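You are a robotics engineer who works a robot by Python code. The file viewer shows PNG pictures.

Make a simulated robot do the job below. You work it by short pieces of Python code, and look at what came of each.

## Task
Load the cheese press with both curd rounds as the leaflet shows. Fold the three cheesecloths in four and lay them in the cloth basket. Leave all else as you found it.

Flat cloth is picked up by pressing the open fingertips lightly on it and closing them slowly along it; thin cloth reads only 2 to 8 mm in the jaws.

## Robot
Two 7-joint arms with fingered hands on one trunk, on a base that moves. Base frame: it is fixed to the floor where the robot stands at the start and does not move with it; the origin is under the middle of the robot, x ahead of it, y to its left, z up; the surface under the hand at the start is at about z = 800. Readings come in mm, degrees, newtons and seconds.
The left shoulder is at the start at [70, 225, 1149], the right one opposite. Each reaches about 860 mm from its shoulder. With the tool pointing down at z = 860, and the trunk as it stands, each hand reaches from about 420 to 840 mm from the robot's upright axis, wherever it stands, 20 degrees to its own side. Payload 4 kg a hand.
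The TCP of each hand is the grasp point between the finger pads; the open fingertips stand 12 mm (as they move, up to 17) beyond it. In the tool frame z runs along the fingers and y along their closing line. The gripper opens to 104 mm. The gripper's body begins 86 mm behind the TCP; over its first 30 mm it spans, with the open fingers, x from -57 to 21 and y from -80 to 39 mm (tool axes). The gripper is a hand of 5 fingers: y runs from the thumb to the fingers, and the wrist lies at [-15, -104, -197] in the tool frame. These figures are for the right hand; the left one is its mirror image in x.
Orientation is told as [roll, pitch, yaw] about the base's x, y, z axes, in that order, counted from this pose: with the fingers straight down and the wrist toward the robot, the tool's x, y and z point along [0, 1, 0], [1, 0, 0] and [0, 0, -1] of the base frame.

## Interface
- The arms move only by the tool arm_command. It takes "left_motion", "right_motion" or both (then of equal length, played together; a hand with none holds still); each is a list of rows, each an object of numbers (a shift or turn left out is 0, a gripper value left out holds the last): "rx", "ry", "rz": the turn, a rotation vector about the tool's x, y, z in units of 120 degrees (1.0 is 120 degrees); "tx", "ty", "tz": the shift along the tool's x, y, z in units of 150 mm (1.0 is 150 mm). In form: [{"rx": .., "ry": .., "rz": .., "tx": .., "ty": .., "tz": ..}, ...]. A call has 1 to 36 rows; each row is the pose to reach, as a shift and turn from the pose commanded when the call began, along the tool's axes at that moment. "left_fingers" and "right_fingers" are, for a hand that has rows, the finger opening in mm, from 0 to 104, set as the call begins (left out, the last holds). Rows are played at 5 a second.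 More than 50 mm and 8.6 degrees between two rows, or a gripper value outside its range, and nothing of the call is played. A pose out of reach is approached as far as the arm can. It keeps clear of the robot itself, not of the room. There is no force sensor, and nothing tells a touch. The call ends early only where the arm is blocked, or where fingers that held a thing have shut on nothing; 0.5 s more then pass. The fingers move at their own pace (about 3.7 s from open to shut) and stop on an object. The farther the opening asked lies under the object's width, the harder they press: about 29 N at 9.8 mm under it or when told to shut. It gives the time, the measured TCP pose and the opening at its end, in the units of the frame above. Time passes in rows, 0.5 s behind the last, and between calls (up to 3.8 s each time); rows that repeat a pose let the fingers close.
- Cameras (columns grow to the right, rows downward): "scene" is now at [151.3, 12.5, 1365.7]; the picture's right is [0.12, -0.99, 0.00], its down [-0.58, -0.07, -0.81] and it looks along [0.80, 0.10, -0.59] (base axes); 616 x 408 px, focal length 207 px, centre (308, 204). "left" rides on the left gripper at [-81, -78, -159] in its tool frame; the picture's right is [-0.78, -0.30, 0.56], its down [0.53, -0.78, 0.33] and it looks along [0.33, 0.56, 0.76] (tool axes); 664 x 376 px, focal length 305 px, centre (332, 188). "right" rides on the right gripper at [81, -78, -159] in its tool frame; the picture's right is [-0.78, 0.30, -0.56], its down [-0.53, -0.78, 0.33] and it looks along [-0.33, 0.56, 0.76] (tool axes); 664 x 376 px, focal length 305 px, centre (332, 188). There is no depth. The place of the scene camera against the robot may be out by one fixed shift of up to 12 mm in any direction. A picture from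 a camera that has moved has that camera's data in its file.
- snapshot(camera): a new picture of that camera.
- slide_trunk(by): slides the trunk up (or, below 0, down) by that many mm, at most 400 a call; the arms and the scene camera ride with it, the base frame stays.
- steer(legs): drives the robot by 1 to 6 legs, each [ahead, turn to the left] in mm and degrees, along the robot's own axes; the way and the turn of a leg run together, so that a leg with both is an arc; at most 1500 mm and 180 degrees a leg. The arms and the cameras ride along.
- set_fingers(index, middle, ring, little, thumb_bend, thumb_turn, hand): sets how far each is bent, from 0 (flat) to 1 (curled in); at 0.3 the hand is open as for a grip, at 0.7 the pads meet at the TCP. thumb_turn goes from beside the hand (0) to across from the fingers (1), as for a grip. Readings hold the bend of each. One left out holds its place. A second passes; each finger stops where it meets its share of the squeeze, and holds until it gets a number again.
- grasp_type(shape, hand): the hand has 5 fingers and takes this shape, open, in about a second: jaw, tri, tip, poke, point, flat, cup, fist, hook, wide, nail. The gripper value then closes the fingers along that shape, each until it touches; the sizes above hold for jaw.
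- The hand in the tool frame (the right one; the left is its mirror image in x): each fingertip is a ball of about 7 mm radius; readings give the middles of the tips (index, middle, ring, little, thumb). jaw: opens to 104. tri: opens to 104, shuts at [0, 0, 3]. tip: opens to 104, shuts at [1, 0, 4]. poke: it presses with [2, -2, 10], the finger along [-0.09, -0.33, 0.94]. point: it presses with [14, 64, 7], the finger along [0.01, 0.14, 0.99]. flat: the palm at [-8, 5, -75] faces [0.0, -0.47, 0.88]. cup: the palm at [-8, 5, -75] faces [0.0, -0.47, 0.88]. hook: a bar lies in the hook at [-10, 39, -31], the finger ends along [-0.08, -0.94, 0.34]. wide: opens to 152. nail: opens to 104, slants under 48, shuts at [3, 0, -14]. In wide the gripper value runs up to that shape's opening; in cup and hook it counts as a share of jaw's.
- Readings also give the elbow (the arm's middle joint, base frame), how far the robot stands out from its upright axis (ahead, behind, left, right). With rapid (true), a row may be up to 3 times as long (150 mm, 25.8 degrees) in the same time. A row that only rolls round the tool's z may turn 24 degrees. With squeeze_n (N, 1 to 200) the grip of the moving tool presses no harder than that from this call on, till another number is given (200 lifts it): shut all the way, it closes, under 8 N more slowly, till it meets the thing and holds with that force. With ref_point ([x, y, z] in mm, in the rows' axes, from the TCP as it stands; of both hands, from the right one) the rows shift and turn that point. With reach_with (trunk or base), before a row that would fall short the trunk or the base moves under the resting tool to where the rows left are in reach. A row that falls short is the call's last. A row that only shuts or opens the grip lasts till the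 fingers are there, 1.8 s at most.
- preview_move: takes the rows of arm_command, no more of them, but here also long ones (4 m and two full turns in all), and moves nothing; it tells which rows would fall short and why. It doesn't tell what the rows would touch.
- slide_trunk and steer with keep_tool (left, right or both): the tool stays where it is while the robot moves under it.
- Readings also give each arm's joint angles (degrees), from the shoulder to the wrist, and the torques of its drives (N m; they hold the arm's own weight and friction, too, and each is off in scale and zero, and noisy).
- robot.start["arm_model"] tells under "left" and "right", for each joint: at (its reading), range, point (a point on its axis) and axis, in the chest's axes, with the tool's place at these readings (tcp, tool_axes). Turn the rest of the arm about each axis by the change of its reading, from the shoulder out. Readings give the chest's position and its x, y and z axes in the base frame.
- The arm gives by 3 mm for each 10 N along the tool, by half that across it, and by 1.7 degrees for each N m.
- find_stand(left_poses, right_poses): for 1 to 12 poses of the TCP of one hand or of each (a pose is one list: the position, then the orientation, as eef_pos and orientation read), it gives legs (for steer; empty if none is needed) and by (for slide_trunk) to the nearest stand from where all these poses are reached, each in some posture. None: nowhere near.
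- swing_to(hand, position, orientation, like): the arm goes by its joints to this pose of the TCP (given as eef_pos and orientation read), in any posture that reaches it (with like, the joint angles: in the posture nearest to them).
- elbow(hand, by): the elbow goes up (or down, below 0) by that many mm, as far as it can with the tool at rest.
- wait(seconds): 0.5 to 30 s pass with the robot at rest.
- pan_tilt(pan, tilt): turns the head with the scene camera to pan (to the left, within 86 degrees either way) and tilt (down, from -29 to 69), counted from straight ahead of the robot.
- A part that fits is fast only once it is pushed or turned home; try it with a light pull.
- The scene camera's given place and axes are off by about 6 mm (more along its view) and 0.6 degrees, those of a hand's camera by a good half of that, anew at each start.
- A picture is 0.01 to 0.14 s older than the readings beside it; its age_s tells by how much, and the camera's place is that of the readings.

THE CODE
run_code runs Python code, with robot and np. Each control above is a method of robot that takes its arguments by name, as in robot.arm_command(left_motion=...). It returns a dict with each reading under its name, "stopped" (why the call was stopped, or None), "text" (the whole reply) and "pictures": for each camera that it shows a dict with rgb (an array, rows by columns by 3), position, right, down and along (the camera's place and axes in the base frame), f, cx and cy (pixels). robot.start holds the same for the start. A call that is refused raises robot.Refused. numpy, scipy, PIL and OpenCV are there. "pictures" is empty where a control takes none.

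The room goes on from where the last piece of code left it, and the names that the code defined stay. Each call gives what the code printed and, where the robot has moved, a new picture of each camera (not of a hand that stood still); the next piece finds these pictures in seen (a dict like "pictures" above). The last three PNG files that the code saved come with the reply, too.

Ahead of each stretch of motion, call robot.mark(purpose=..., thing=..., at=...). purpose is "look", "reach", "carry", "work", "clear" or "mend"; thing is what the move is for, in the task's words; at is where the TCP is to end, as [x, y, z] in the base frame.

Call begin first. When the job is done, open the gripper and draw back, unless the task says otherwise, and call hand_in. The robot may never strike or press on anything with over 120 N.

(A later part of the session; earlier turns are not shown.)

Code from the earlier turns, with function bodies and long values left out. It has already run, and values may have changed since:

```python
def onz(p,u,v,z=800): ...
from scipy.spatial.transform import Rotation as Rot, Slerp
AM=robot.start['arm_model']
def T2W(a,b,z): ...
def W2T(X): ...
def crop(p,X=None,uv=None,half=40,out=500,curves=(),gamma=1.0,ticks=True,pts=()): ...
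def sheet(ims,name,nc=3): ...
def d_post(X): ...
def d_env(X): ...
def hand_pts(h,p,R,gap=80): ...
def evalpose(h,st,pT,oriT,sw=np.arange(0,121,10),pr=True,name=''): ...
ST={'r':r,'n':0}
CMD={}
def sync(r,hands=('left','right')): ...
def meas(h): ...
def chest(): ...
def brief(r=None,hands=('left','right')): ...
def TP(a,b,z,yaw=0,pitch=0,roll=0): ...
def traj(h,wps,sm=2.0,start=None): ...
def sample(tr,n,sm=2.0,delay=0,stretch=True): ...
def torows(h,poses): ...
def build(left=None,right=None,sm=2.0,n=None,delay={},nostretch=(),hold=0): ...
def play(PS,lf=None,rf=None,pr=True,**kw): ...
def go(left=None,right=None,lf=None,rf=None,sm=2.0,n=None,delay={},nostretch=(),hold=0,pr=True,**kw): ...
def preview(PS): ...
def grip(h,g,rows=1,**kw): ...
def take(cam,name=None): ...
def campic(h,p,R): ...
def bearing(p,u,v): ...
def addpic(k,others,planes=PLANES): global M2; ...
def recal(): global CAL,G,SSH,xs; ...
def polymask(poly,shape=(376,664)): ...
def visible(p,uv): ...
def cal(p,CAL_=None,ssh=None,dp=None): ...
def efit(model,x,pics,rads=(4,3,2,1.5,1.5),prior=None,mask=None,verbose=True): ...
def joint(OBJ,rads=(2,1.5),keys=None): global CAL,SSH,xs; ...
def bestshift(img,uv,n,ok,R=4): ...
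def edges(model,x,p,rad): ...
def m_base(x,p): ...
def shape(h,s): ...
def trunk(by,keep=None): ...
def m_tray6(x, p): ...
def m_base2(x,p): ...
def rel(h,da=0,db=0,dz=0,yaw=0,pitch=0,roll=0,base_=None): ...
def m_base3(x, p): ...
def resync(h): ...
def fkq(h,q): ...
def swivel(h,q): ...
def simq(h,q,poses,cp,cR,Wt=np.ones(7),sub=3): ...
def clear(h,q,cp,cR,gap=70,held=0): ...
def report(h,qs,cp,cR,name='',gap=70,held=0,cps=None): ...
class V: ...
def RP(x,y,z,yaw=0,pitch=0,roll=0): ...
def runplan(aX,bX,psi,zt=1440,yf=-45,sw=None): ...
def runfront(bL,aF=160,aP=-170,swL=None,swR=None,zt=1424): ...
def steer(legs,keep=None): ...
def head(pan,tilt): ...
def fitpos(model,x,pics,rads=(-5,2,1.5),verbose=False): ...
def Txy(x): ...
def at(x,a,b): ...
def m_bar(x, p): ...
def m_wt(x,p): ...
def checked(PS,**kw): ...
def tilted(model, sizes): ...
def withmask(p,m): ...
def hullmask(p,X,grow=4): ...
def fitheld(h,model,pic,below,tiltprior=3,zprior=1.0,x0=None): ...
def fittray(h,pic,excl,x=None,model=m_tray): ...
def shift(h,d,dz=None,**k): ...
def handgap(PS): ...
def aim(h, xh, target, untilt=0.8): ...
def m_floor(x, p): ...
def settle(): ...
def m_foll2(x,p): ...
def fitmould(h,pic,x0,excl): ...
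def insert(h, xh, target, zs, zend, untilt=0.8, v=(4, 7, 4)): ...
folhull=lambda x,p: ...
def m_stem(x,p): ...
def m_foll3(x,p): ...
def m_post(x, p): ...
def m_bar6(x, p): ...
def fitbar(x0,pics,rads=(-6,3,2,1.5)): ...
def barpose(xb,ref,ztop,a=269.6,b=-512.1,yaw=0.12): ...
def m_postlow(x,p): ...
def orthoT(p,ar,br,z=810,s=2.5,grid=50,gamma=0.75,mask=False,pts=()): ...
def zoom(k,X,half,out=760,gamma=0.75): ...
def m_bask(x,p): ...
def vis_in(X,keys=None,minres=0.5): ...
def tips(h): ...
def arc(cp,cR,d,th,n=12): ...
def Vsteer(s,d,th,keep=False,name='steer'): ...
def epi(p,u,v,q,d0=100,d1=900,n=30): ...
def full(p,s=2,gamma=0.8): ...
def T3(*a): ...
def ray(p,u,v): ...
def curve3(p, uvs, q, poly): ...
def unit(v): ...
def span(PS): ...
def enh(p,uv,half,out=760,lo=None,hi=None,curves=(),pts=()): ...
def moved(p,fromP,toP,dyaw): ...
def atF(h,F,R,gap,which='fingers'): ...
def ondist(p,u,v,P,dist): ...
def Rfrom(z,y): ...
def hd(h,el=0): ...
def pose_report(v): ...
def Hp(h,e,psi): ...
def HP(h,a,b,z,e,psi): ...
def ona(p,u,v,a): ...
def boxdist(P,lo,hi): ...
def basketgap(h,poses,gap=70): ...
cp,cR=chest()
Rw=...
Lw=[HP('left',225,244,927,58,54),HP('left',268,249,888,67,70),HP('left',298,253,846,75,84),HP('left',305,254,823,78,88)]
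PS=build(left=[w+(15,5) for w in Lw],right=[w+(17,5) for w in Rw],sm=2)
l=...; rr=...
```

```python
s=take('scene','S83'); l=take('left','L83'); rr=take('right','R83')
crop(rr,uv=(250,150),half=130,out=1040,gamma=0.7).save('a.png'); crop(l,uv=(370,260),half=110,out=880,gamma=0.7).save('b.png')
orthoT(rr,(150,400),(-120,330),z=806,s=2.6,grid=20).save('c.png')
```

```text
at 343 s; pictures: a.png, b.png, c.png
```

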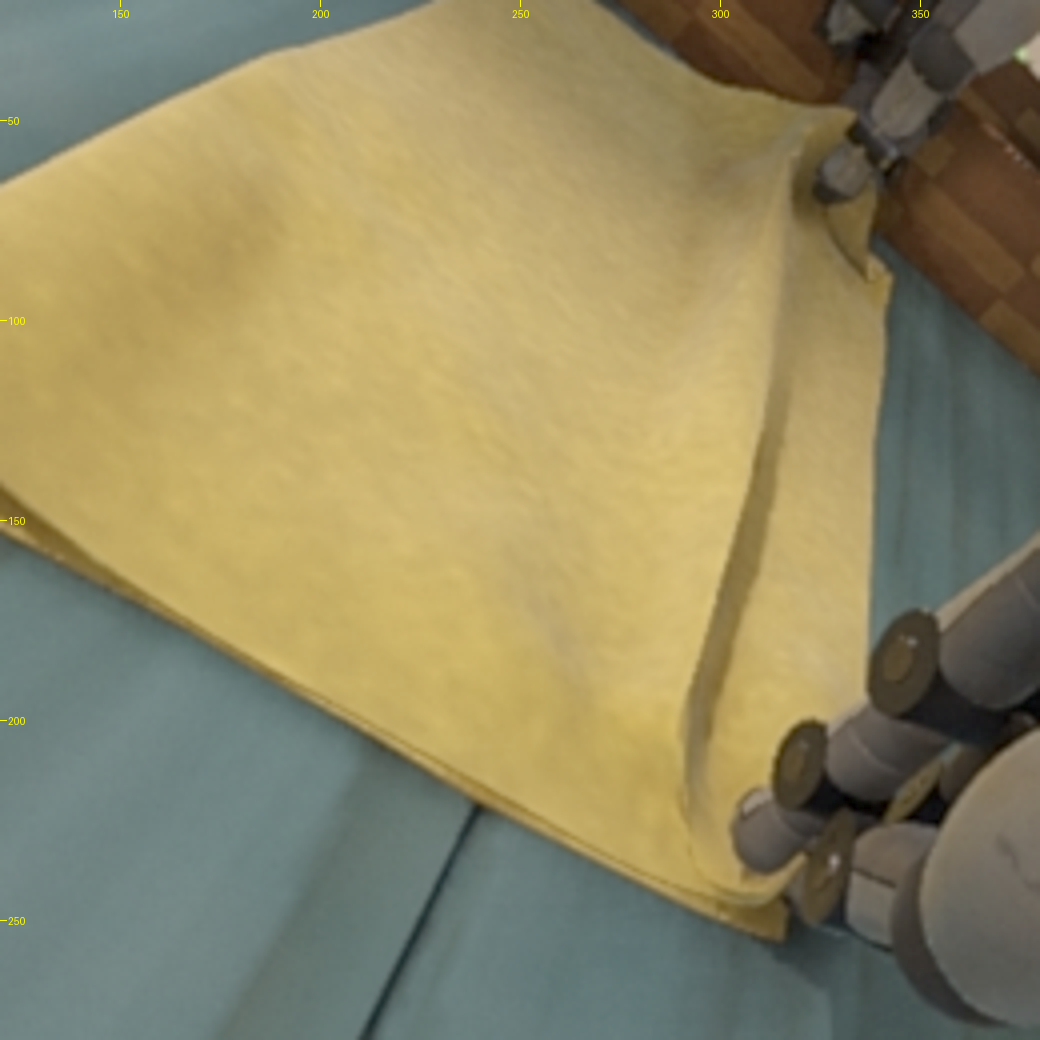

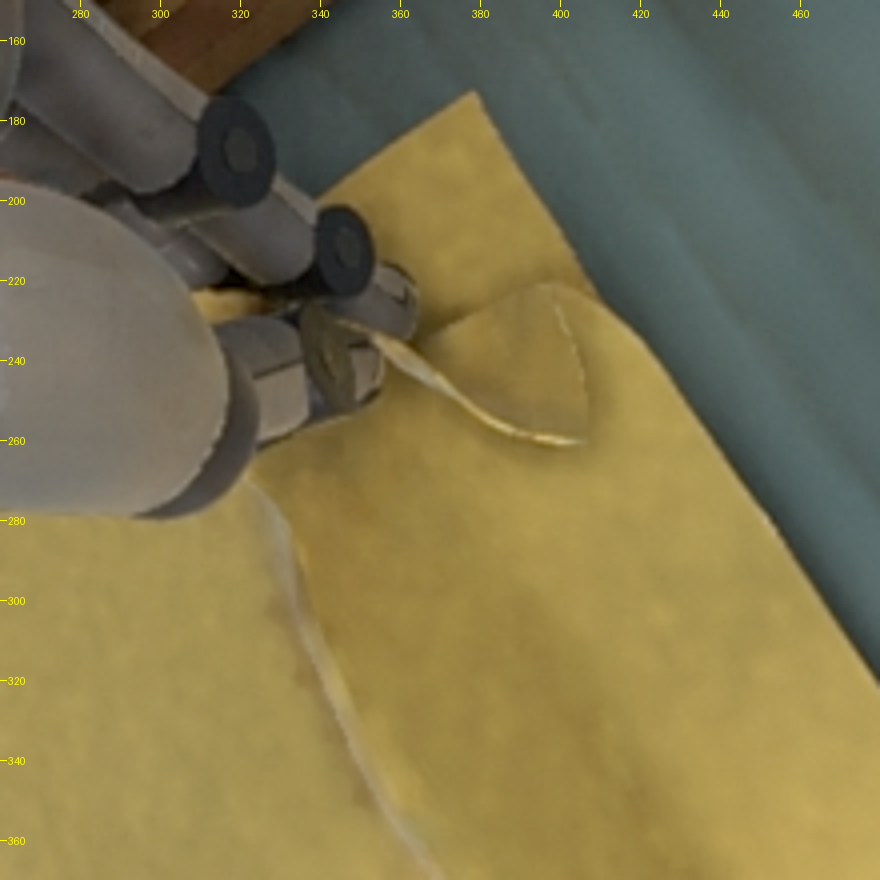

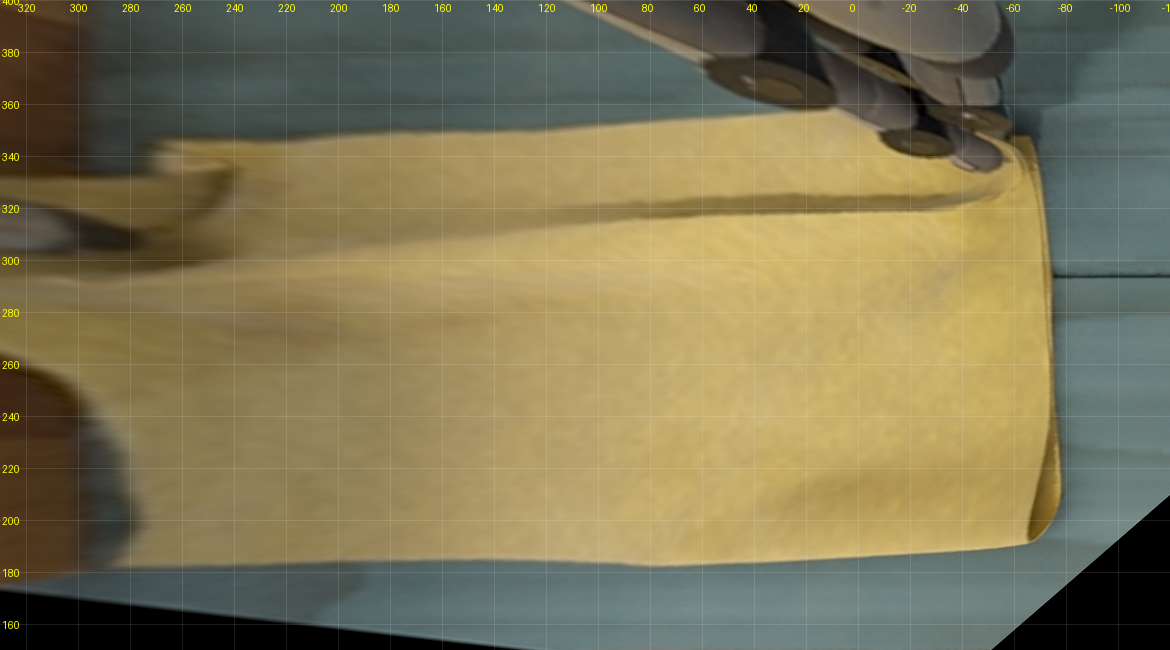

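```python
PS=build(left=[rel('left',da=9,db=8,dz=2,yaw=25)+(5,6)],right=[rel('right',da=7,db=0,dz=0)+(5,6)],sm=1)
print(span(PS),'basket',basketgap('left',PS['left'],24),basketgap('left',PS['left'],14))
checked(PS)
s=take('scene','S84'); l=take('left','L84'); rr=take('right','R84')
sheet([crop(rr,uv=(270,140),half=130,out=760,gamma=0.7),crop(l,uv=(370,260),half=90,out=760,gamma=0.7)],'a.png',2)
```

```text
[320. 322. 323. 325. 326. 327.] basket 5.5 10.0
left(6)      arm leaf 353 post 493 | hand leaf 351 post 492 wall 520 | marg 10 J7 | L 517-538 | sw 48..54 end 48 [  34   15  -62   73   29 -104  161]
right(6)     arm leaf 57 post 61 | hand leaf 37 post 93 wall 541 | marg 31 J5 | L 611-616 | sw 81..82 end 81 [  40   30  -68   39  133  -68 -120]
t 344.7 chest [-169.6, 89.8, 1371.2] hd 12.60
left T [313.1 261.4 824.5] oriT [ -0.3  12.  113. ] err [-0.9 -0.6 -0.5] gap 0.0 q [  34   15  -62   73   29 -104  161] elbT [ 113  418 1108]
right T [350.2 -62.7 820.7] oriT [ -1.1 -21.9  92.1] err [ 0.2  0.3 -0.3] gap 0.0 q [  40   30  -68   39  133  -67 -120] elbT [ 120 -251 1151]
at 345 s; pictures: scene, right, left, a.png
```

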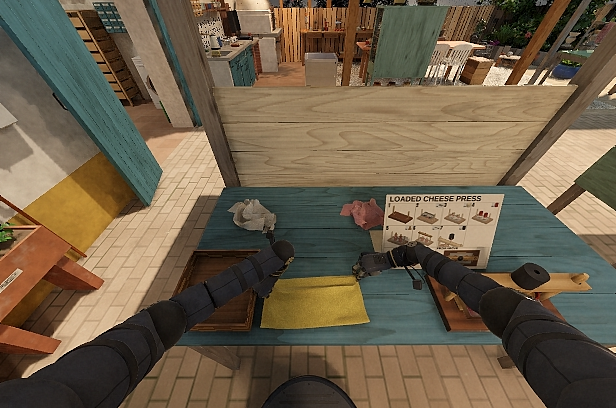

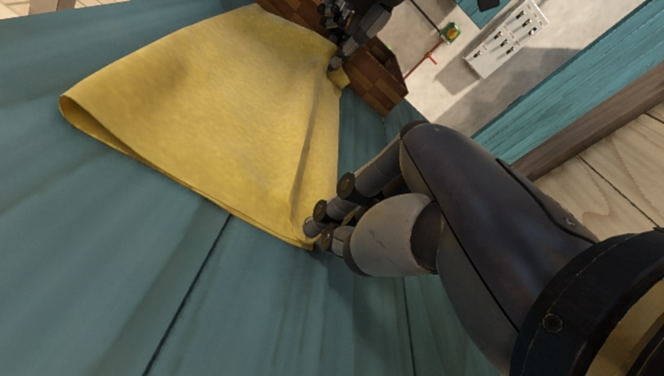

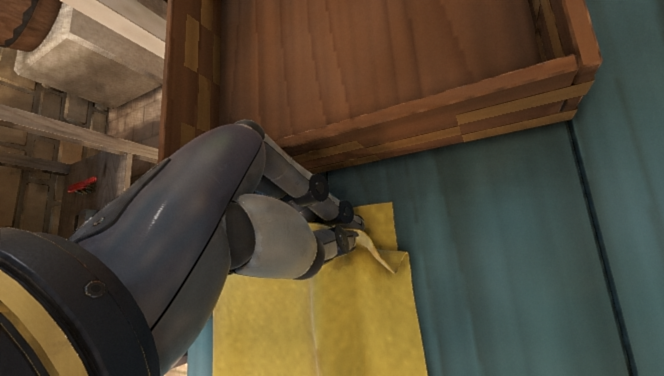

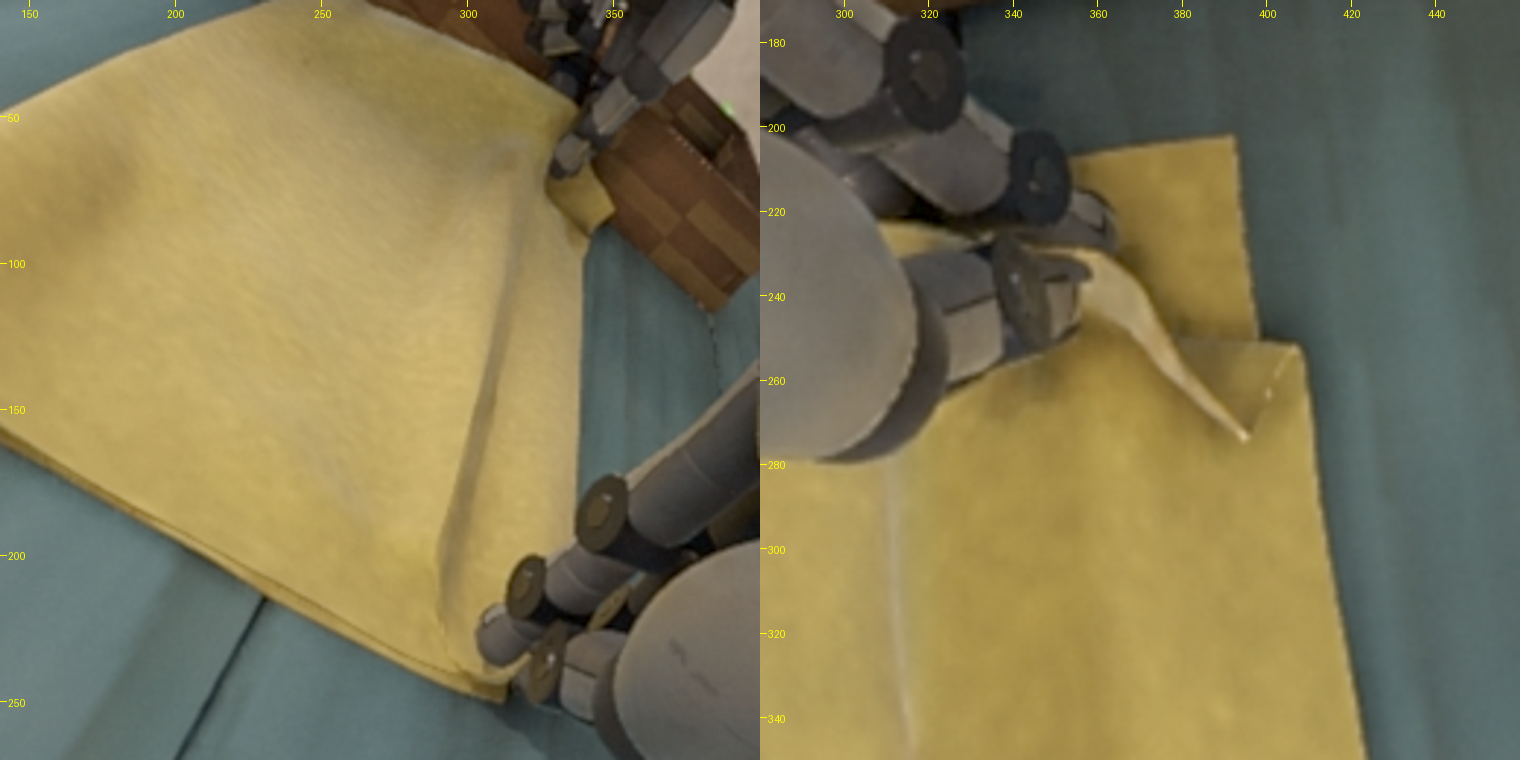

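```python
robot.mark(purpose='clear',thing='yellow cheesecloth',at=list(map(float,T2W(318,255,905))))
PS=build(left=[rel('left',da=3,db=0,dz=30)+(10,),rel('left',da=5,db=-8,dz=85,yaw=-20)+(25,)],right=[rel('right',da=4,db=-8,dz=25)+(10,),rel('right',da=-20,db=5,dz=85)+(25,)],sm=1.5,delay={'left':5,'right':5})
print('basket',basketgap('left',PS['left'],24))
checked(PS,lf=24,rf=26)
s=take('scene','S85'); l=take('left','L85'); rr=take('right','R85')
orthoT(s,(100,480),(-160,340),z=806,s=2.2,grid=50).save('a.png')
```

```text
basket 5.5
left(13)     arm leaf 353 post 501 | hand leaf 352 post 500 wall 518 | marg 2 J6 | L 480-539 | sw 48..53 end 53 [  40   21  -66   90   31 -113  149]
right(13)    arm leaf 57 post 62 | hand leaf 37 post 93 wall 538 | marg 31 J5 | L 547-616 | sw 81..84 end 84 [  41   46  -69   70  131  -59 -104]
t 349.1 chest [-169.5, 90.0, 1370.4] hd 12.60
left T [319.  254.1 910.1] oriT [-0.6 12.1 92.8] err [0.  0.1 0.1] gap 24.3 q [  40   21  -66   91   31 -112  149] elbT [ 133  451 1134]
right T [330.3 -58.5 905.6] oriT [ -1.1 -21.8  92. ] err [ 0.3 -0.5 -0.4] gap 26.2 q [  41   46  -69   70  131  -58 -104] elbT [  89 -325 1193]
at 349 s; pictures: scene, right, left, a.png
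```

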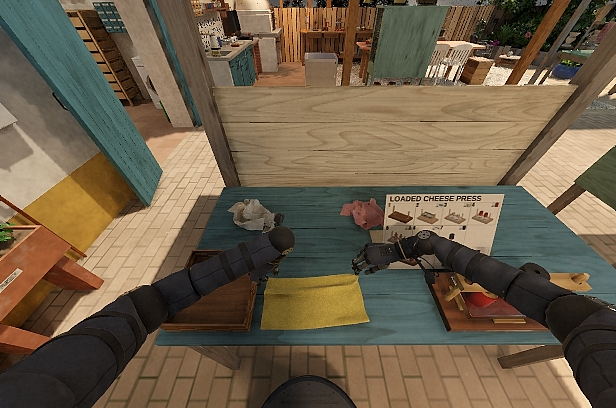

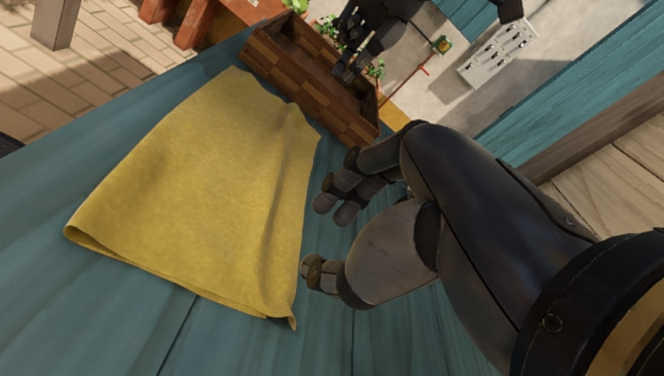

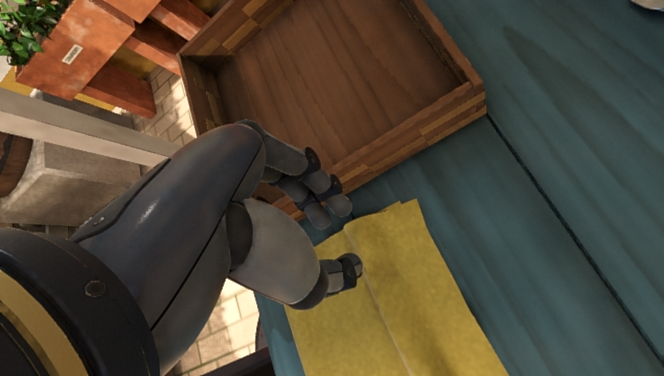

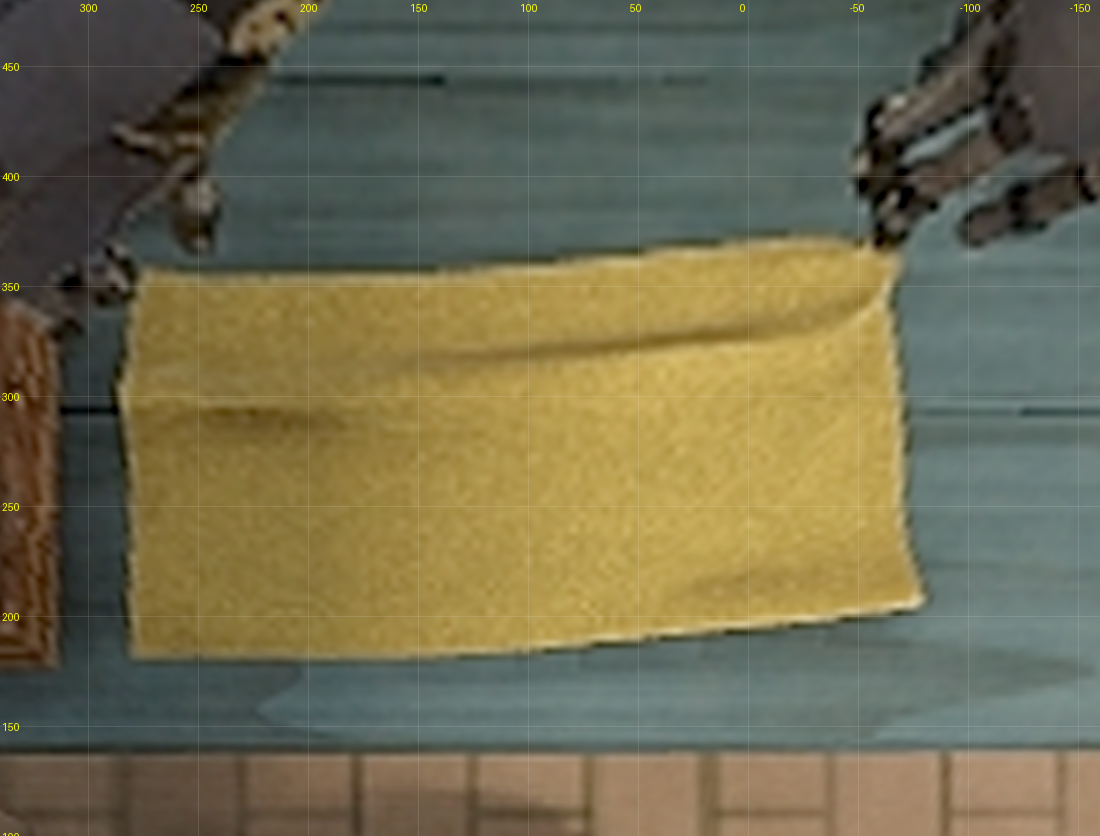

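```python
aN,aF,bm=207,326,104
def sim2(zt):
    vr=V('right'); vl=V('left')
    vr.go([TP(aN,bm,870,yaw=90)],'R pre'); vl.go([TP(aF,bm+60,900,yaw=0),TP(aF,bm,870,yaw=-90)],'L pre')
    vr.trunk(zt,keep=True); vl.trunk(zt,keep=True)
    vr.go([TP(aN,bm,812,yaw=90)],'R dn'); vl.go([TP(aF,bm,812,yaw=-90)],'L dn')
    vr.go([TP(aN,bm,1030,yaw=90,pitch=-10),TP(250,540,1030,yaw=90,pitch=-25)],'R over'); vl.go([TP(aF,bm,1030,yaw=-90,pitch=10),TP(369,540,1030,yaw=-90,pitch=15)],'L over'); pose_report(vr); pose_report(vl)
    vr.go([TP(250,395,830,yaw=90,pitch=-25)],'R in'); vl.go([TP(369,395,830,yaw=-90,pitch=20)],'L in'); pose_report(vr); pose_report(vl)
sim2(1280)
for pl,pr_ in[(0,0),(15,-25),(20,-25)]:
    print(pl,pr_,handgap({'left':[TP(aF,bm,812,yaw=-90,pitch=pl)],'right':[TP(aN,bm,812,yaw=90,pitch=pr_)]}))
print(basketgap('right',[TP(250,395,830,yaw=90,pitch=-25)],30),basketgap('left',[TP(369,395,830,yaw=-90,pitch=20)],30))
```

```text
R pre (7)    arm leaf 126 post 89 | hand leaf 106 post 107 wall 569 | marg 34 J5 | L 436-537 | sw 83..88 end 83 [ 50  35 -97 101  65 -34 -24]
L pre (26)   arm leaf 361 post 477 | hand leaf 215 post 392 wall 526 | marg -8 J3 | L 437-533 | sw 54..150 end 150 [  88   -2 -156   75   47   18   46]
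trunk        arm leaf 270 post 132 | hand leaf 275 post 307 wall 688 | marg 29 J4 | L 379-436 | sw 82..83 end 82 [ 57  39 -94 115  66 -43 -16]
trunk        arm leaf 361 post 515 | hand leaf 216 post 392 wall 569 | marg -8 J3 | L 488-533 | sw 150..153 end 153 [ 103   -1 -155   88   48   17   49]
R dn (4)     arm leaf 247 post 124 | hand leaf 249 post 300 wall 688 | marg 30 J4 | L 384-414 | sw 82..82 end 82 [ 53  37 -96 107  64 -38 -20]
L dn (4)     arm leaf 348 post 510 | hand leaf 207 post 392 wall 569 | marg -8 J3 | L 491-515 | sw 150..152 end 150 [  93   -1 -155   80   47   17   46]
R over (17)  arm leaf 251 post 126 | hand leaf 253 post 297 wall 645 | marg -2 J2 | L 321-585 | sw 62..82 end 62 [ 65 -26 -82  55  80 -32 -21]
L over (17)  arm leaf 349 post 506 | hand leaf 208 post 388 wall 526 | marg -50 J3 | L 433-518 | sw -179..179 end -179 [ 128   22 -197   79   24   58   47]
      elbow [ 187.   61. 1162.] wrist [ 265.  362. 1165.]
      elbow [ 177.  478. 1451.] wrist [ 384.  590. 1248.]
R in (8)     arm leaf 286 post 253 | hand leaf 373 post 514 wall 645 | marg -1 J2 | L 558-582 | sw 56..62 end 56 [ 44  -3 -85  65  91 -24 -53]
L in (8)     arm leaf 551 post 731 | hand leaf 481 post 675 wall 526 | marg -49 J3 | L 502-518 | sw -179..179 end 179 [ 102   10 -181   79   34   30   50]
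      elbow [ 154.  -62. 1046.] wrist [265. 217. 965.]
      elbow [ 247.  406. 1329.] wrist [ 384.  426. 1051.]
0 0 36.65507158694716
15 -25 34.17604542915768
20 -25 35.05928341551484
13.8 15.3
at 349 s; pictures: none, as the robot has not moved
```

```python
from scipy.optimize import least_squares
RNG={h:np.array(robot.start['arm_model'][h]['range']) for h in AM}
def iksw(h,pose,sw,seed,cp=None,cR=None):
    if cp is None: cp,cR=chest()
    pc,Rc=cR.T@(pose[0]-cp),cR.T@pose[1]
    def f(q):
        p,R=fkq(h,q)[:2]; return np.r_[(p-pc)/5,Rot.from_matrix(R@Rc.T).as_rotvec()*57,(swivel(h,q)-sw)*0.3]
    o=least_squares(f,np.clip(seed,RNG[h][:,0]+1,RNG[h][:,1]-1),bounds=(RNG[h][:,0],RNG[h][:,1])); return o.x,round(float(o.cost),2)
for sw in (40,55,70):
    for seed in ([30,25,-40,85,30,-25,-60],[30,25,-40,85,120,-25,-100],[30,25,-40,85,-30,25,0]):
        q,c=iksw('left',TP(aF,bm,890,yaw=-90),sw,seed); print(sw,q.round(),c)
qL,_=iksw('left',TP(aF,bm,890,yaw=-90),55,[30,25,-40,85,120,-25,-100])
vl=V('left'); vl.q=qL; vr=V('right'); vr.go([TP(aN,bm,870,yaw=90)],'R pre')
vr.go([TP(aN,bm,812,yaw=90)],'R dn'); vl.go([TP(aF,bm,812,yaw=-90)],'L dn'); pose_report(vl); pose_report(vr)
vr.go([TP(aN+20,bm+20,1045,yaw=90,pitch=-10)],'R up').steer(0,25); vl.go([TP(aF+20,bm+20,1045,yaw=-90,pitch=0)],'L up').steer(0,25)
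vr.go([TP(250,540,1030,yaw=90,pitch=-25)],'R over'); vl.go([TP(369,540,1030,yaw=-90,pitch=10)],'L over'); pose_report(vr); pose_report(vl)
vr.go([TP(250,395,830,yaw=90,pitch=-25)],'R in'); vl.go([TP(369,395,830,yaw=-90,pitch=20)],'L in'); pose_report(vr); pose_report(vl)
```

```text
40 [ 32.  14. -51.  78.  61. -66. -53.] 0.0
40 [ 32.  14. -51.  78.  61. -66. -53.] 0.0
40 [  32.   14.  -51.   78. -119.   66.  127.] 0.0
55 [ 40.  19. -65.  78.  71. -57. -48.] 0.0
55 [ 40.  19. -65.  78.  71. -57. -48.] 0.0
55 [  40.   19.  -65.   78. -109.   57.  132.] 0.0
70 [ 49.  22. -80.  78.  80. -48. -45.] 0.0
70 [ 49.  22. -80.  78.  80. -48. -45.] 0.0
70 [  49.   22.  -80.   78. -100.   48.  135.] 0.0
R pre (7)    arm leaf 126 post 89 | hand leaf 106 post 107 wall 569 | marg 34 J5 | L 436-537 | sw 83..88 end 83 [ 50  35 -97 101  65 -34 -24]
R dn (4)     arm leaf 250 post 178 | hand leaf 249 post 300 wall 688 | marg 43 J4 | L 442-478 | sw 83..84 end 84 [  46   31 -100   91   69  -28  -32]
L dn (4)     arm leaf 349 post 510 | hand leaf 207 post 392 wall 569 | marg 36 J2 | L 528-568 | sw 53..54 end 53 [ 37  13 -65  62  74 -50 -61]
      elbow [ 126.  407. 1114.] wrist [ 341.  208. 1009.]
      elbow [ 133. -254. 1166.] wrist [ 222.   -0. 1009.]
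R up (8)     arm leaf 254 post 178 | hand leaf 253 post 300 wall 668 | marg 25 J4 | L 361-471 | sw 82..84 end 82 [ 63  42 -88 119  80 -40 -21]
steer        arm leaf 251 post 219 | hand leaf 326 post 354 wall 644 | marg 25 J4 | L 361-361 | sw 82 [ 63  42 -88 119  80 -40 -21] axis [-145.  125.] tcp [ 193.  282. 1045.]
L up (8)     arm leaf 351 post 511 | hand leaf 209 post 393 wall 549 | marg 37 J2 | L 470-562 | sw 53..56 end 56 [ 52  24 -59  93  77 -72 -36]
steer        arm leaf 418 post 583 | hand leaf 266 post 424 wall 548 | marg 43 J6 | L 470-470 | sw 56 [ 52  24 -59  93  77 -72 -36] axis [-145.  125.] tcp [ 301.  332. 1045.]
R over (9)   arm leaf 243 post 276 | hand leaf 414 post 514 wall 641 | marg 26 J4 | L 367-524 | sw 61..81 end 61 [ 54   6 -78  77  48 -27   6]
L over (7)   arm leaf 636 post 779 | hand leaf 488 post 638 wall 526 | marg 24 J6 | L 478-626 | sw 57..61 end 61 [  71   13  -61   32   86  -91 -100]
      elbow [ 264.   52. 1181.] wrist [ 265.  362. 1165.]
      elbow [  83.  540. 1273.] wrist [ 384.  609. 1242.]
R in (8)     arm leaf 262 post 282 | hand leaf 373 post 514 wall 644 | marg 29 J2 | L 519-547 | sw 61..80 end 80 [ 44  19 -97  70  52   4   0]
L in (8)     arm leaf 560 post 589 | hand leaf 487 post 659 wall 526 | marg -84 J4 | L 456-641 | sw -122..62 end -122 [  72  -53  -58  -82   90  -55 -151]
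      elbow [ 249.  -39. 1140.] wrist [265. 217. 965.]
      elbow [ 101.  185. 1325.] wrist [ 190.  378. 1100.]
at 349 s; pictures: none, as the robot has not moved
```

```python
def jpath(h,q1,n=8,lift=0,q0=None):
    cp,cR=chest(); q0=np.array(ST['r'][h+'_joint angles'],float) if q0 is None else q0; out=[]
    e0=CMD[h][0]-(cp+cR@fkq(h,q0)[0])
    for f in np.linspace(0,1,n+1)[1:]:
        p,R=fkq(h,q0+(q1-q0)*f)[:2]; out.append((cp+cR@p+e0*(1-f)+[0,0,lift*np.sin(np.pi*f)],cR@R))
    return out
qL,_=iksw('left',TP(aF,bm+10,880,yaw=-90),55,[30,25,-40,85,120,-25,-100])
Lw=jpath('left',qL); print([np.round(W2T(w[0])).tolist() for w in Lw])
Lw=[(T2W(*(np.array([319,254,910])+(np.array([aF,bm+10,880])-[319,254,910])*(i+1)/8)),w[1],44,8.3) for i,w in enumerate(Lw)]
vl=V('left').go(Lw,'L pre'); vr=V('right').go([TP(aN,bm,870,yaw=90)],'R pre')
vr.go([TP(aN,bm,812,yaw=90)],'R dn'); vl.go([TP(aF,bm,812,yaw=-90)],'L dn'); pose_report(vl); pose_report(vr)
vr.go([TP(aN+20,bm+20,1045,yaw=90,pitch=-10)],'R up').steer(0,15); vl.go([TP(aF+20,bm+20,1045,yaw=-90,pitch=0)],'L up').steer(0,15)
vr.trunk(1280,keep=True); vl.trunk(1280,keep=True)
vr.go([TP(245,535,1030,yaw=90,pitch=-25)],'R over'); vl.go([TP(364,535,1030,yaw=-90,pitch=5)],'L over'); pose_report(vr); pose_report(vl)
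vr.go([TP(245,395,830,yaw=90,pitch=-25)],'R in'); vl.go([TP(364,395,830,yaw=-90,pitch=20)],'L in'); pose_report(vr); pose_report(vl)
```

```text
[[303.0, 224.0, 897.0], [288.0, 199.0, 891.0], [276.0, 181.0, 889.0], [270.0, 167.0, 887.0], [273.0, 156.0, 885.0], [283.0, 144.0, 882.0], [301.0, 130.0, 879.0], [326.0, 114.0, 880.0]]
L pre (26)   arm leaf 363 post 508 | hand leaf 227 post 402 wall 512 | marg 3 J6 | L 478-543 | sw 54..63 end 61 [ 43  21 -71  77  75 -52 -49]
R pre (7)    arm leaf 126 post 89 | hand leaf 106 post 107 wall 569 | marg 34 J5 | L 436-537 | sw 83..88 end 83 [ 50  35 -97 101  65 -34 -24]
R dn (4)     arm leaf 250 post 178 | hand leaf 249 post 300 wall 688 | marg 43 J4 | L 442-478 | sw 83..84 end 84 [  46   31 -100   91   69  -28  -32]
L dn (4)     arm leaf 349 post 510 | hand leaf 207 post 392 wall 569 | marg 37 J2 | L 531-568 | sw 59..61 end 59 [ 39  14 -71  62  78 -47 -60]
      elbow [ 136.  412. 1124.] wrist [ 341.  208. 1009.]
      elbow [ 133. -254. 1166.] wrist [ 222.   -0. 1009.]
R up (8)     arm leaf 254 post 178 | hand leaf 253 post 300 wall 668 | marg 25 J4 | L 361-471 | sw 82..84 end 82 [ 63  42 -88 119  80 -40 -21]
steer        arm leaf 294 post 219 | hand leaf 326 post 354 wall 645 | marg 25 J4 | L 361-361 | sw 82 [ 63  42 -88 119  80 -40 -21] axis [-145.  125.] tcp [ 215.  220. 1045.]
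L up (8)     arm leaf 351 post 511 | hand leaf 209 post 393 wall 549 | marg 38 J2 | L 470-562 | sw 59..63 end 63 [ 56  26 -65  93  80 -67 -35]
steer        arm leaf 418 post 583 | hand leaf 266 post 424 wall 548 | marg 47 J6 | L 470-470 | sw 63 [ 56  26 -65  93  80 -67 -35] axis [-145.  125.] tcp [ 330.  251. 1045.]
trunk        arm leaf 258 post 188 | hand leaf 362 post 444 wall 645 | marg 19 J4 | L 334-361 | sw 81..82 end 81 [ 73  44 -82 124  88 -47 -15]
trunk        arm leaf 544 post 697 | hand leaf 393 post 548 wall 560 | marg 40 J6 | L 454-470 | sw 62..63 end 62 [ 64  27 -62  97  85 -75 -28]
R over (10)  arm leaf 227 post 191 | hand leaf 367 post 451 wall 645 | marg 18 J2 | L 339-527 | sw 68..81 end 68 [ 67  -4 -82  77  59 -32   6]
L over (9)   arm leaf 552 post 707 | hand leaf 403 post 558 wall 531 | marg 18 J6 | L 456-578 | sw 62..64 end 64 [ 71  37 -58  58  98 -97 -85]
      elbow [ 260.   47. 1153.] wrist [ 260.  357. 1165.]
      elbow [  71.  606. 1199.] wrist [ 379.  622. 1236.]
R in (8)     arm leaf 227 post 230 | hand leaf 375 post 514 wall 649 | marg 19 J2 | L 504-523 | sw 67..75 end 75 [ 52  15 -96  81  57  -9  -3]
L in (8)     arm leaf 552 post 732 | hand leaf 481 post 674 wall 531 | marg 19 J6 | L 556-575 | sw 65..69 end 69 [ 57  22 -71  63  77 -74 -70]
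      elbow [ 241.  -72. 1078.] wrist [260. 217. 965.]
      elbow [  93.  531. 1113.] wrist [ 379.  426. 1051.]
at 349 s; pictures: none, as the robot has not moved
```

```python
Lw[-1]=(TP(aF,bm,865,yaw=-90)[0],Lw[-1][1],44,8.3)
PS=build(left=Lw,right=[TP(230,-20,900,yaw=90,pitch=-12)+(10,),TP(aN,bm,865,yaw=90)+(12,)],sm=2)
print(handgap(PS))
robot.mark(purpose='reach',thing='middle of the folded yellow cheesecloth',at=list(map(float,T2W(aF,bm,812))))
if handgap(PS)>20:
    checked(PS,lf=76,rf=76)
    s=take('scene','S86'); l=take('left','L86'); rr=take('right','R86')
    tp=[W2T(t) for h in AM for t in tips(h)[[0,1,4]]]; print(np.round(tp,1))
    sheet([orthoT(p,(150,400),(-120,330),z=806,s=1.7,grid=50,pts=tp) for p in (l,rr,s)],'a.png',2)
```

```text
36.65507158746345
left(26)     arm leaf 360 post 508 | hand leaf 215 post 392 wall 512 | marg 3 J6 | L 479-543 | sw 54..63 end 60 [ 42  19 -71  74  75 -51 -51]
right(26)    arm leaf 120 post 83 | hand leaf 100 post 101 wall 563 | marg 32 J5 | L 433-544 | sw 79..92 end 79 [ 47  35 -93 101  64 -36 -26]
left hand would fall short: row 25, 26 (row 25: the arm would meet the robot's body; short by 3.0 mm and 139.0 degrees; another posture of the arm reaches the last pose; with reach_with the robot looks for a place from which the rows are in reach)
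left fingertips at the last pose, as now bent (base frame): [[290.0, 153.0, 861.0], [307.0, 157.0, 861.0], [317.0, 186.0, 921.0], [328.0, 189.0, 927.0], [290.0, 193.0, 862.0]]
right fingertips at the last pose, as now bent (base frame): [[166.0, 165.0, 861.0], [184.0, 169.0, 861.0], [205.0, 146.0, 921.0], [216.0, 148.0, 927.0], [184.0, 127.0, 862.0]]
Traceback (most recent call last):
  File "code154", line 6, in <module>
    checked(PS,lf=76,rf=76)
    ~~~~~~~^^^^^^^^^^^^^^^^
  File "code47", line 7, in checked
    if 'every row' not in txt: print(txt); raise RuntimeError('not in reach')
                                           ^^^^^^^^^^^^^^^^^^^^^^^^^^^^^^^^^^
RuntimeError: not in reach
at 349 s; pictures: scene
```

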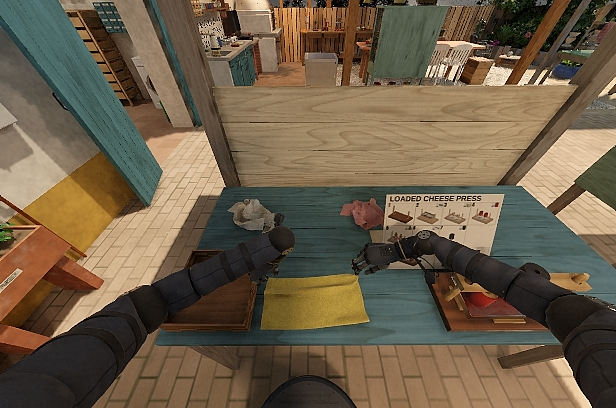

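```python
def torows(h,poses):
    p0,R0=CMD[h]; rows=[]; prev=np.zeros(3)
    for p,R in poses:
        t=R0.T@(p-p0)/150; w=Rot.from_matrix(R0.T@R).as_rotvec(); n=np.linalg.norm(w)
        if n>1e-6:
            w2=w*(1-2*np.pi/n)
            if np.linalg.norm(w2-prev)<np.linalg.norm(w-prev): w=w2
        prev=w; w=np.degrees(w)/120
        rows.append(dict(tx=float(t[0]),ty=float(t[1]),tz=float(t[2]),rx=float(w[0]),ry=float(w[1]),rz=float(w[2])))
    return rows
print(robot.preview_move(**{h+'_motion':torows(h,v) for h,v in PS.items()})['text'])
```

```text
every row is in reach
left fingertips at the last pose, as now bent (base frame): [[290.0, 153.0, 861.0], [307.0, 157.0, 861.0], [317.0, 186.0, 921.0], [328.0, 189.0, 927.0], [290.0, 193.0, 862.0]]
right fingertips at the last pose, as now bent (base frame): [[166.0, 165.0, 861.0], [184.0, 169.0, 861.0], [205.0, 146.0, 921.0], [216.0, 148.0, 927.0], [184.0, 127.0, 862.0]]
at 349 s; pictures: scene
```

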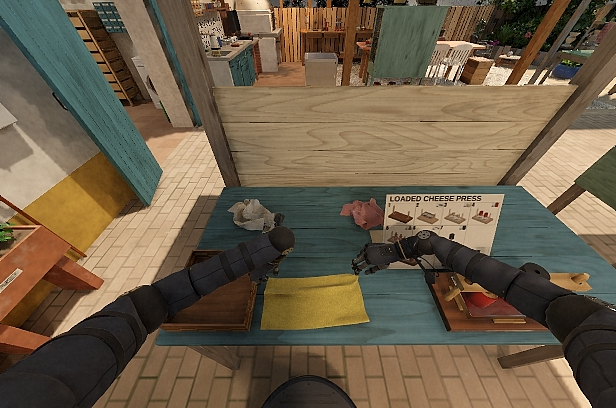

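```python
checked(PS,lf=76,rf=76)
s=take('scene','S86'); l=take('left','L86'); rr=take('right','R86')
tp=[W2T(t) for h in AM for t in tips(h)[[0,1,4]]]; print(np.round(tp,1))
sheet([orthoT(p,(150,400),(-120,330),z=806,s=1.7,grid=50,pts=tp) for p in (l,rr,s)],'a.png',2)
```

```text
left(26)     arm leaf 360 post 508 | hand leaf 215 post 392 wall 512 | marg 3 J6 | L 479-543 | sw 54..63 end 60 [ 42  19 -71  74  75 -51 -51]
right(26)    arm leaf 120 post 83 | hand leaf 100 post 101 wall 563 | marg 32 J5 | L 433-544 | sw 79..92 end 79 [ 47  35 -93 101  64 -36 -26]
t 354.6 chest [-169.5, 89.9, 1369.5] hd 12.60
left T [326.1 103.8 865.2] oriT [  0.    0.2 -90. ] err [ 0.1 -0.2  0.2] gap 75.6 q [ 43  19 -72  74  75 -51 -50] elbT [ 146  437 1139]
right T [207.6 104.4 864.7] oriT [ 0.1 -0.2 89.9] err [ 0.6  0.4 -0.3] gap 76.7 q [ 48  35 -95 100  65 -35 -26] elbT [ 132 -273 1180]
[[317.7  58.7 861. ]
 [335.   58.4 860.9]
 [326.3 149.5 862.4]
 [199.  148.7 861.1]
 [216.7 149.1 860.5]
 [207.3  58.  862. ]]
at 355 s; pictures: scene, right, left, a.png
```

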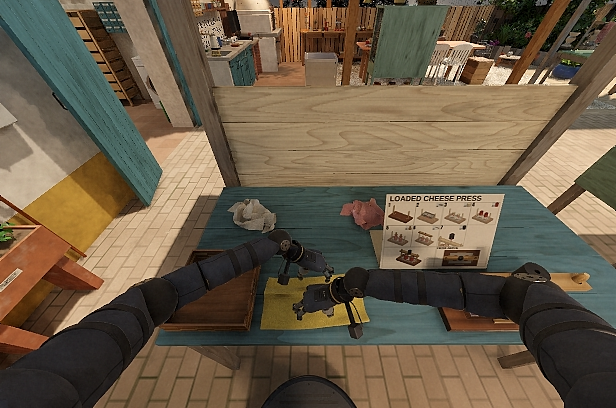

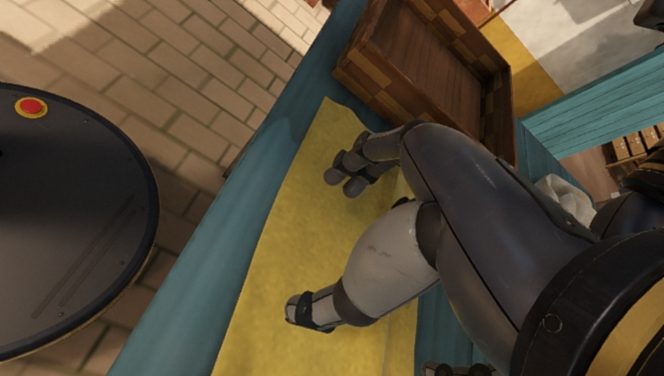

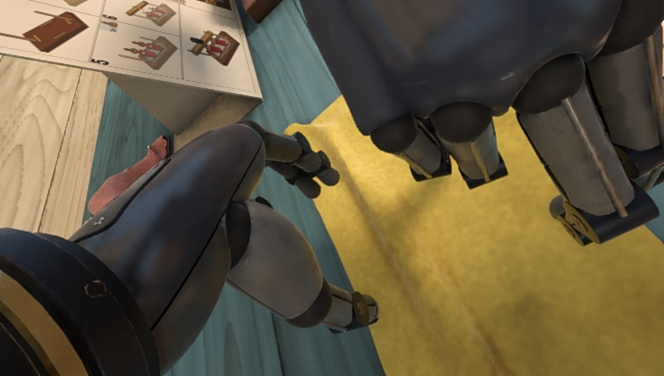

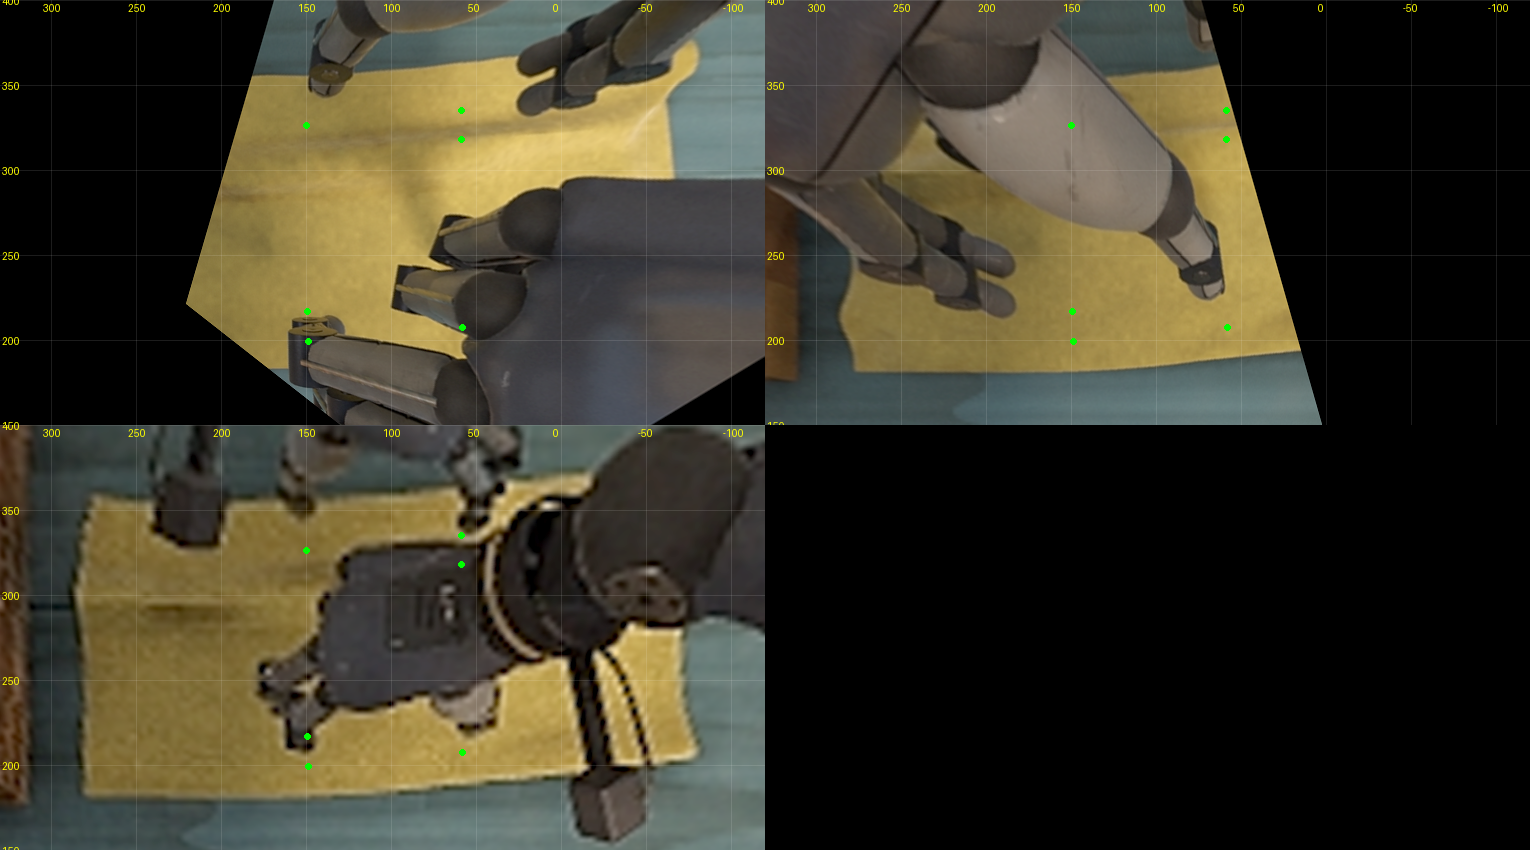

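```python
aN,aF=208,327
go(left=[TP(aF,106,828,yaw=-90,pitch=-1)+(25,),TP(aF,106,812,yaw=-90,pitch=-1)+(8,)],right=[TP(aN,102,828,yaw=90,pitch=-1)+(25,),TP(aN,102,812,yaw=90,pitch=-1)+(8,)])
print(np.round([W2T(t) for h in AM for t in tips(h)[[0,1,4]]],1))
l0=take('left','L87'); r0=take('right','R87')
play({h:[CMD[h]]*14 for h in AM},lf=0,rf=0,squeeze_n=15)
print(ST['r']['left_fingertips'],ST['r']['right_fingertips'])
s=take('scene','S88'); l=take('left','L88'); rr=take('right','R88')
sheet([crop(p,uv=(340,235),half=125,out=750,gamma=0.7) for p in (l0,r0,l,rr)],'a.png',2)
```

```text
t 356.2 chest [-170.3, 89.9, 1369.7] hd 12.60
left T [326.4 106.  812.9] oriT [ -0.1  -0.8 -90. ] err [-0.6 -0.   0.9] gap 75.6 q [ 39  15 -70  62  79 -47 -62] elbT [ 135  414 1122]
right T [208.7 102.1 812.4] oriT [ 0.1 -0.7 89.8] err [0.7 0.1 0.4] gap 76.7 q [ 45  32 -98  90  70 -28 -34] elbT [ 129 -257 1163]
[[318.   60.8 809.5]
 [335.3  60.5 809.4]
 [326.6 151.6 809.3]
 [200.2 146.4 809.2]
 [217.9 146.8 808.6]
 [208.4  55.7 809.3]]
t 362.4 chest [-170.5, 89.9, 1369.7] hd 12.60
left T [326.1 105.3 814.4] oriT [ -0.1  -0.8 -90. ] err [-0.9 -0.7  2.4] gap 0.0 q [ 39  15 -70  63  79 -47 -61] elbT [ 135  414 1123]
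right T [209.1 102.7 813.3] oriT [-0.1 -0.9 89.7] err [1.1 0.7 1.3] gap 0.0 q [ 46  32 -98  90  70 -28 -34] elbT [ 129 -257 1163]
[[-11.0, 0.2, 3.2], [7.7, 1.8, 4.1], [25.0, -4.5, -67.0], [37.2, -5.4, -69.9], [-0.7, -14.1, 3.8]] [[8.1, 0.9, 3.9], [-6.8, 2.5, 4.8], [-25.0, -4.1, -65.4], [-37.0, -6.1, -71.7], [-0.1, -12.6, 2.9]]
at 362 s; pictures: scene, right, left, a.png
```

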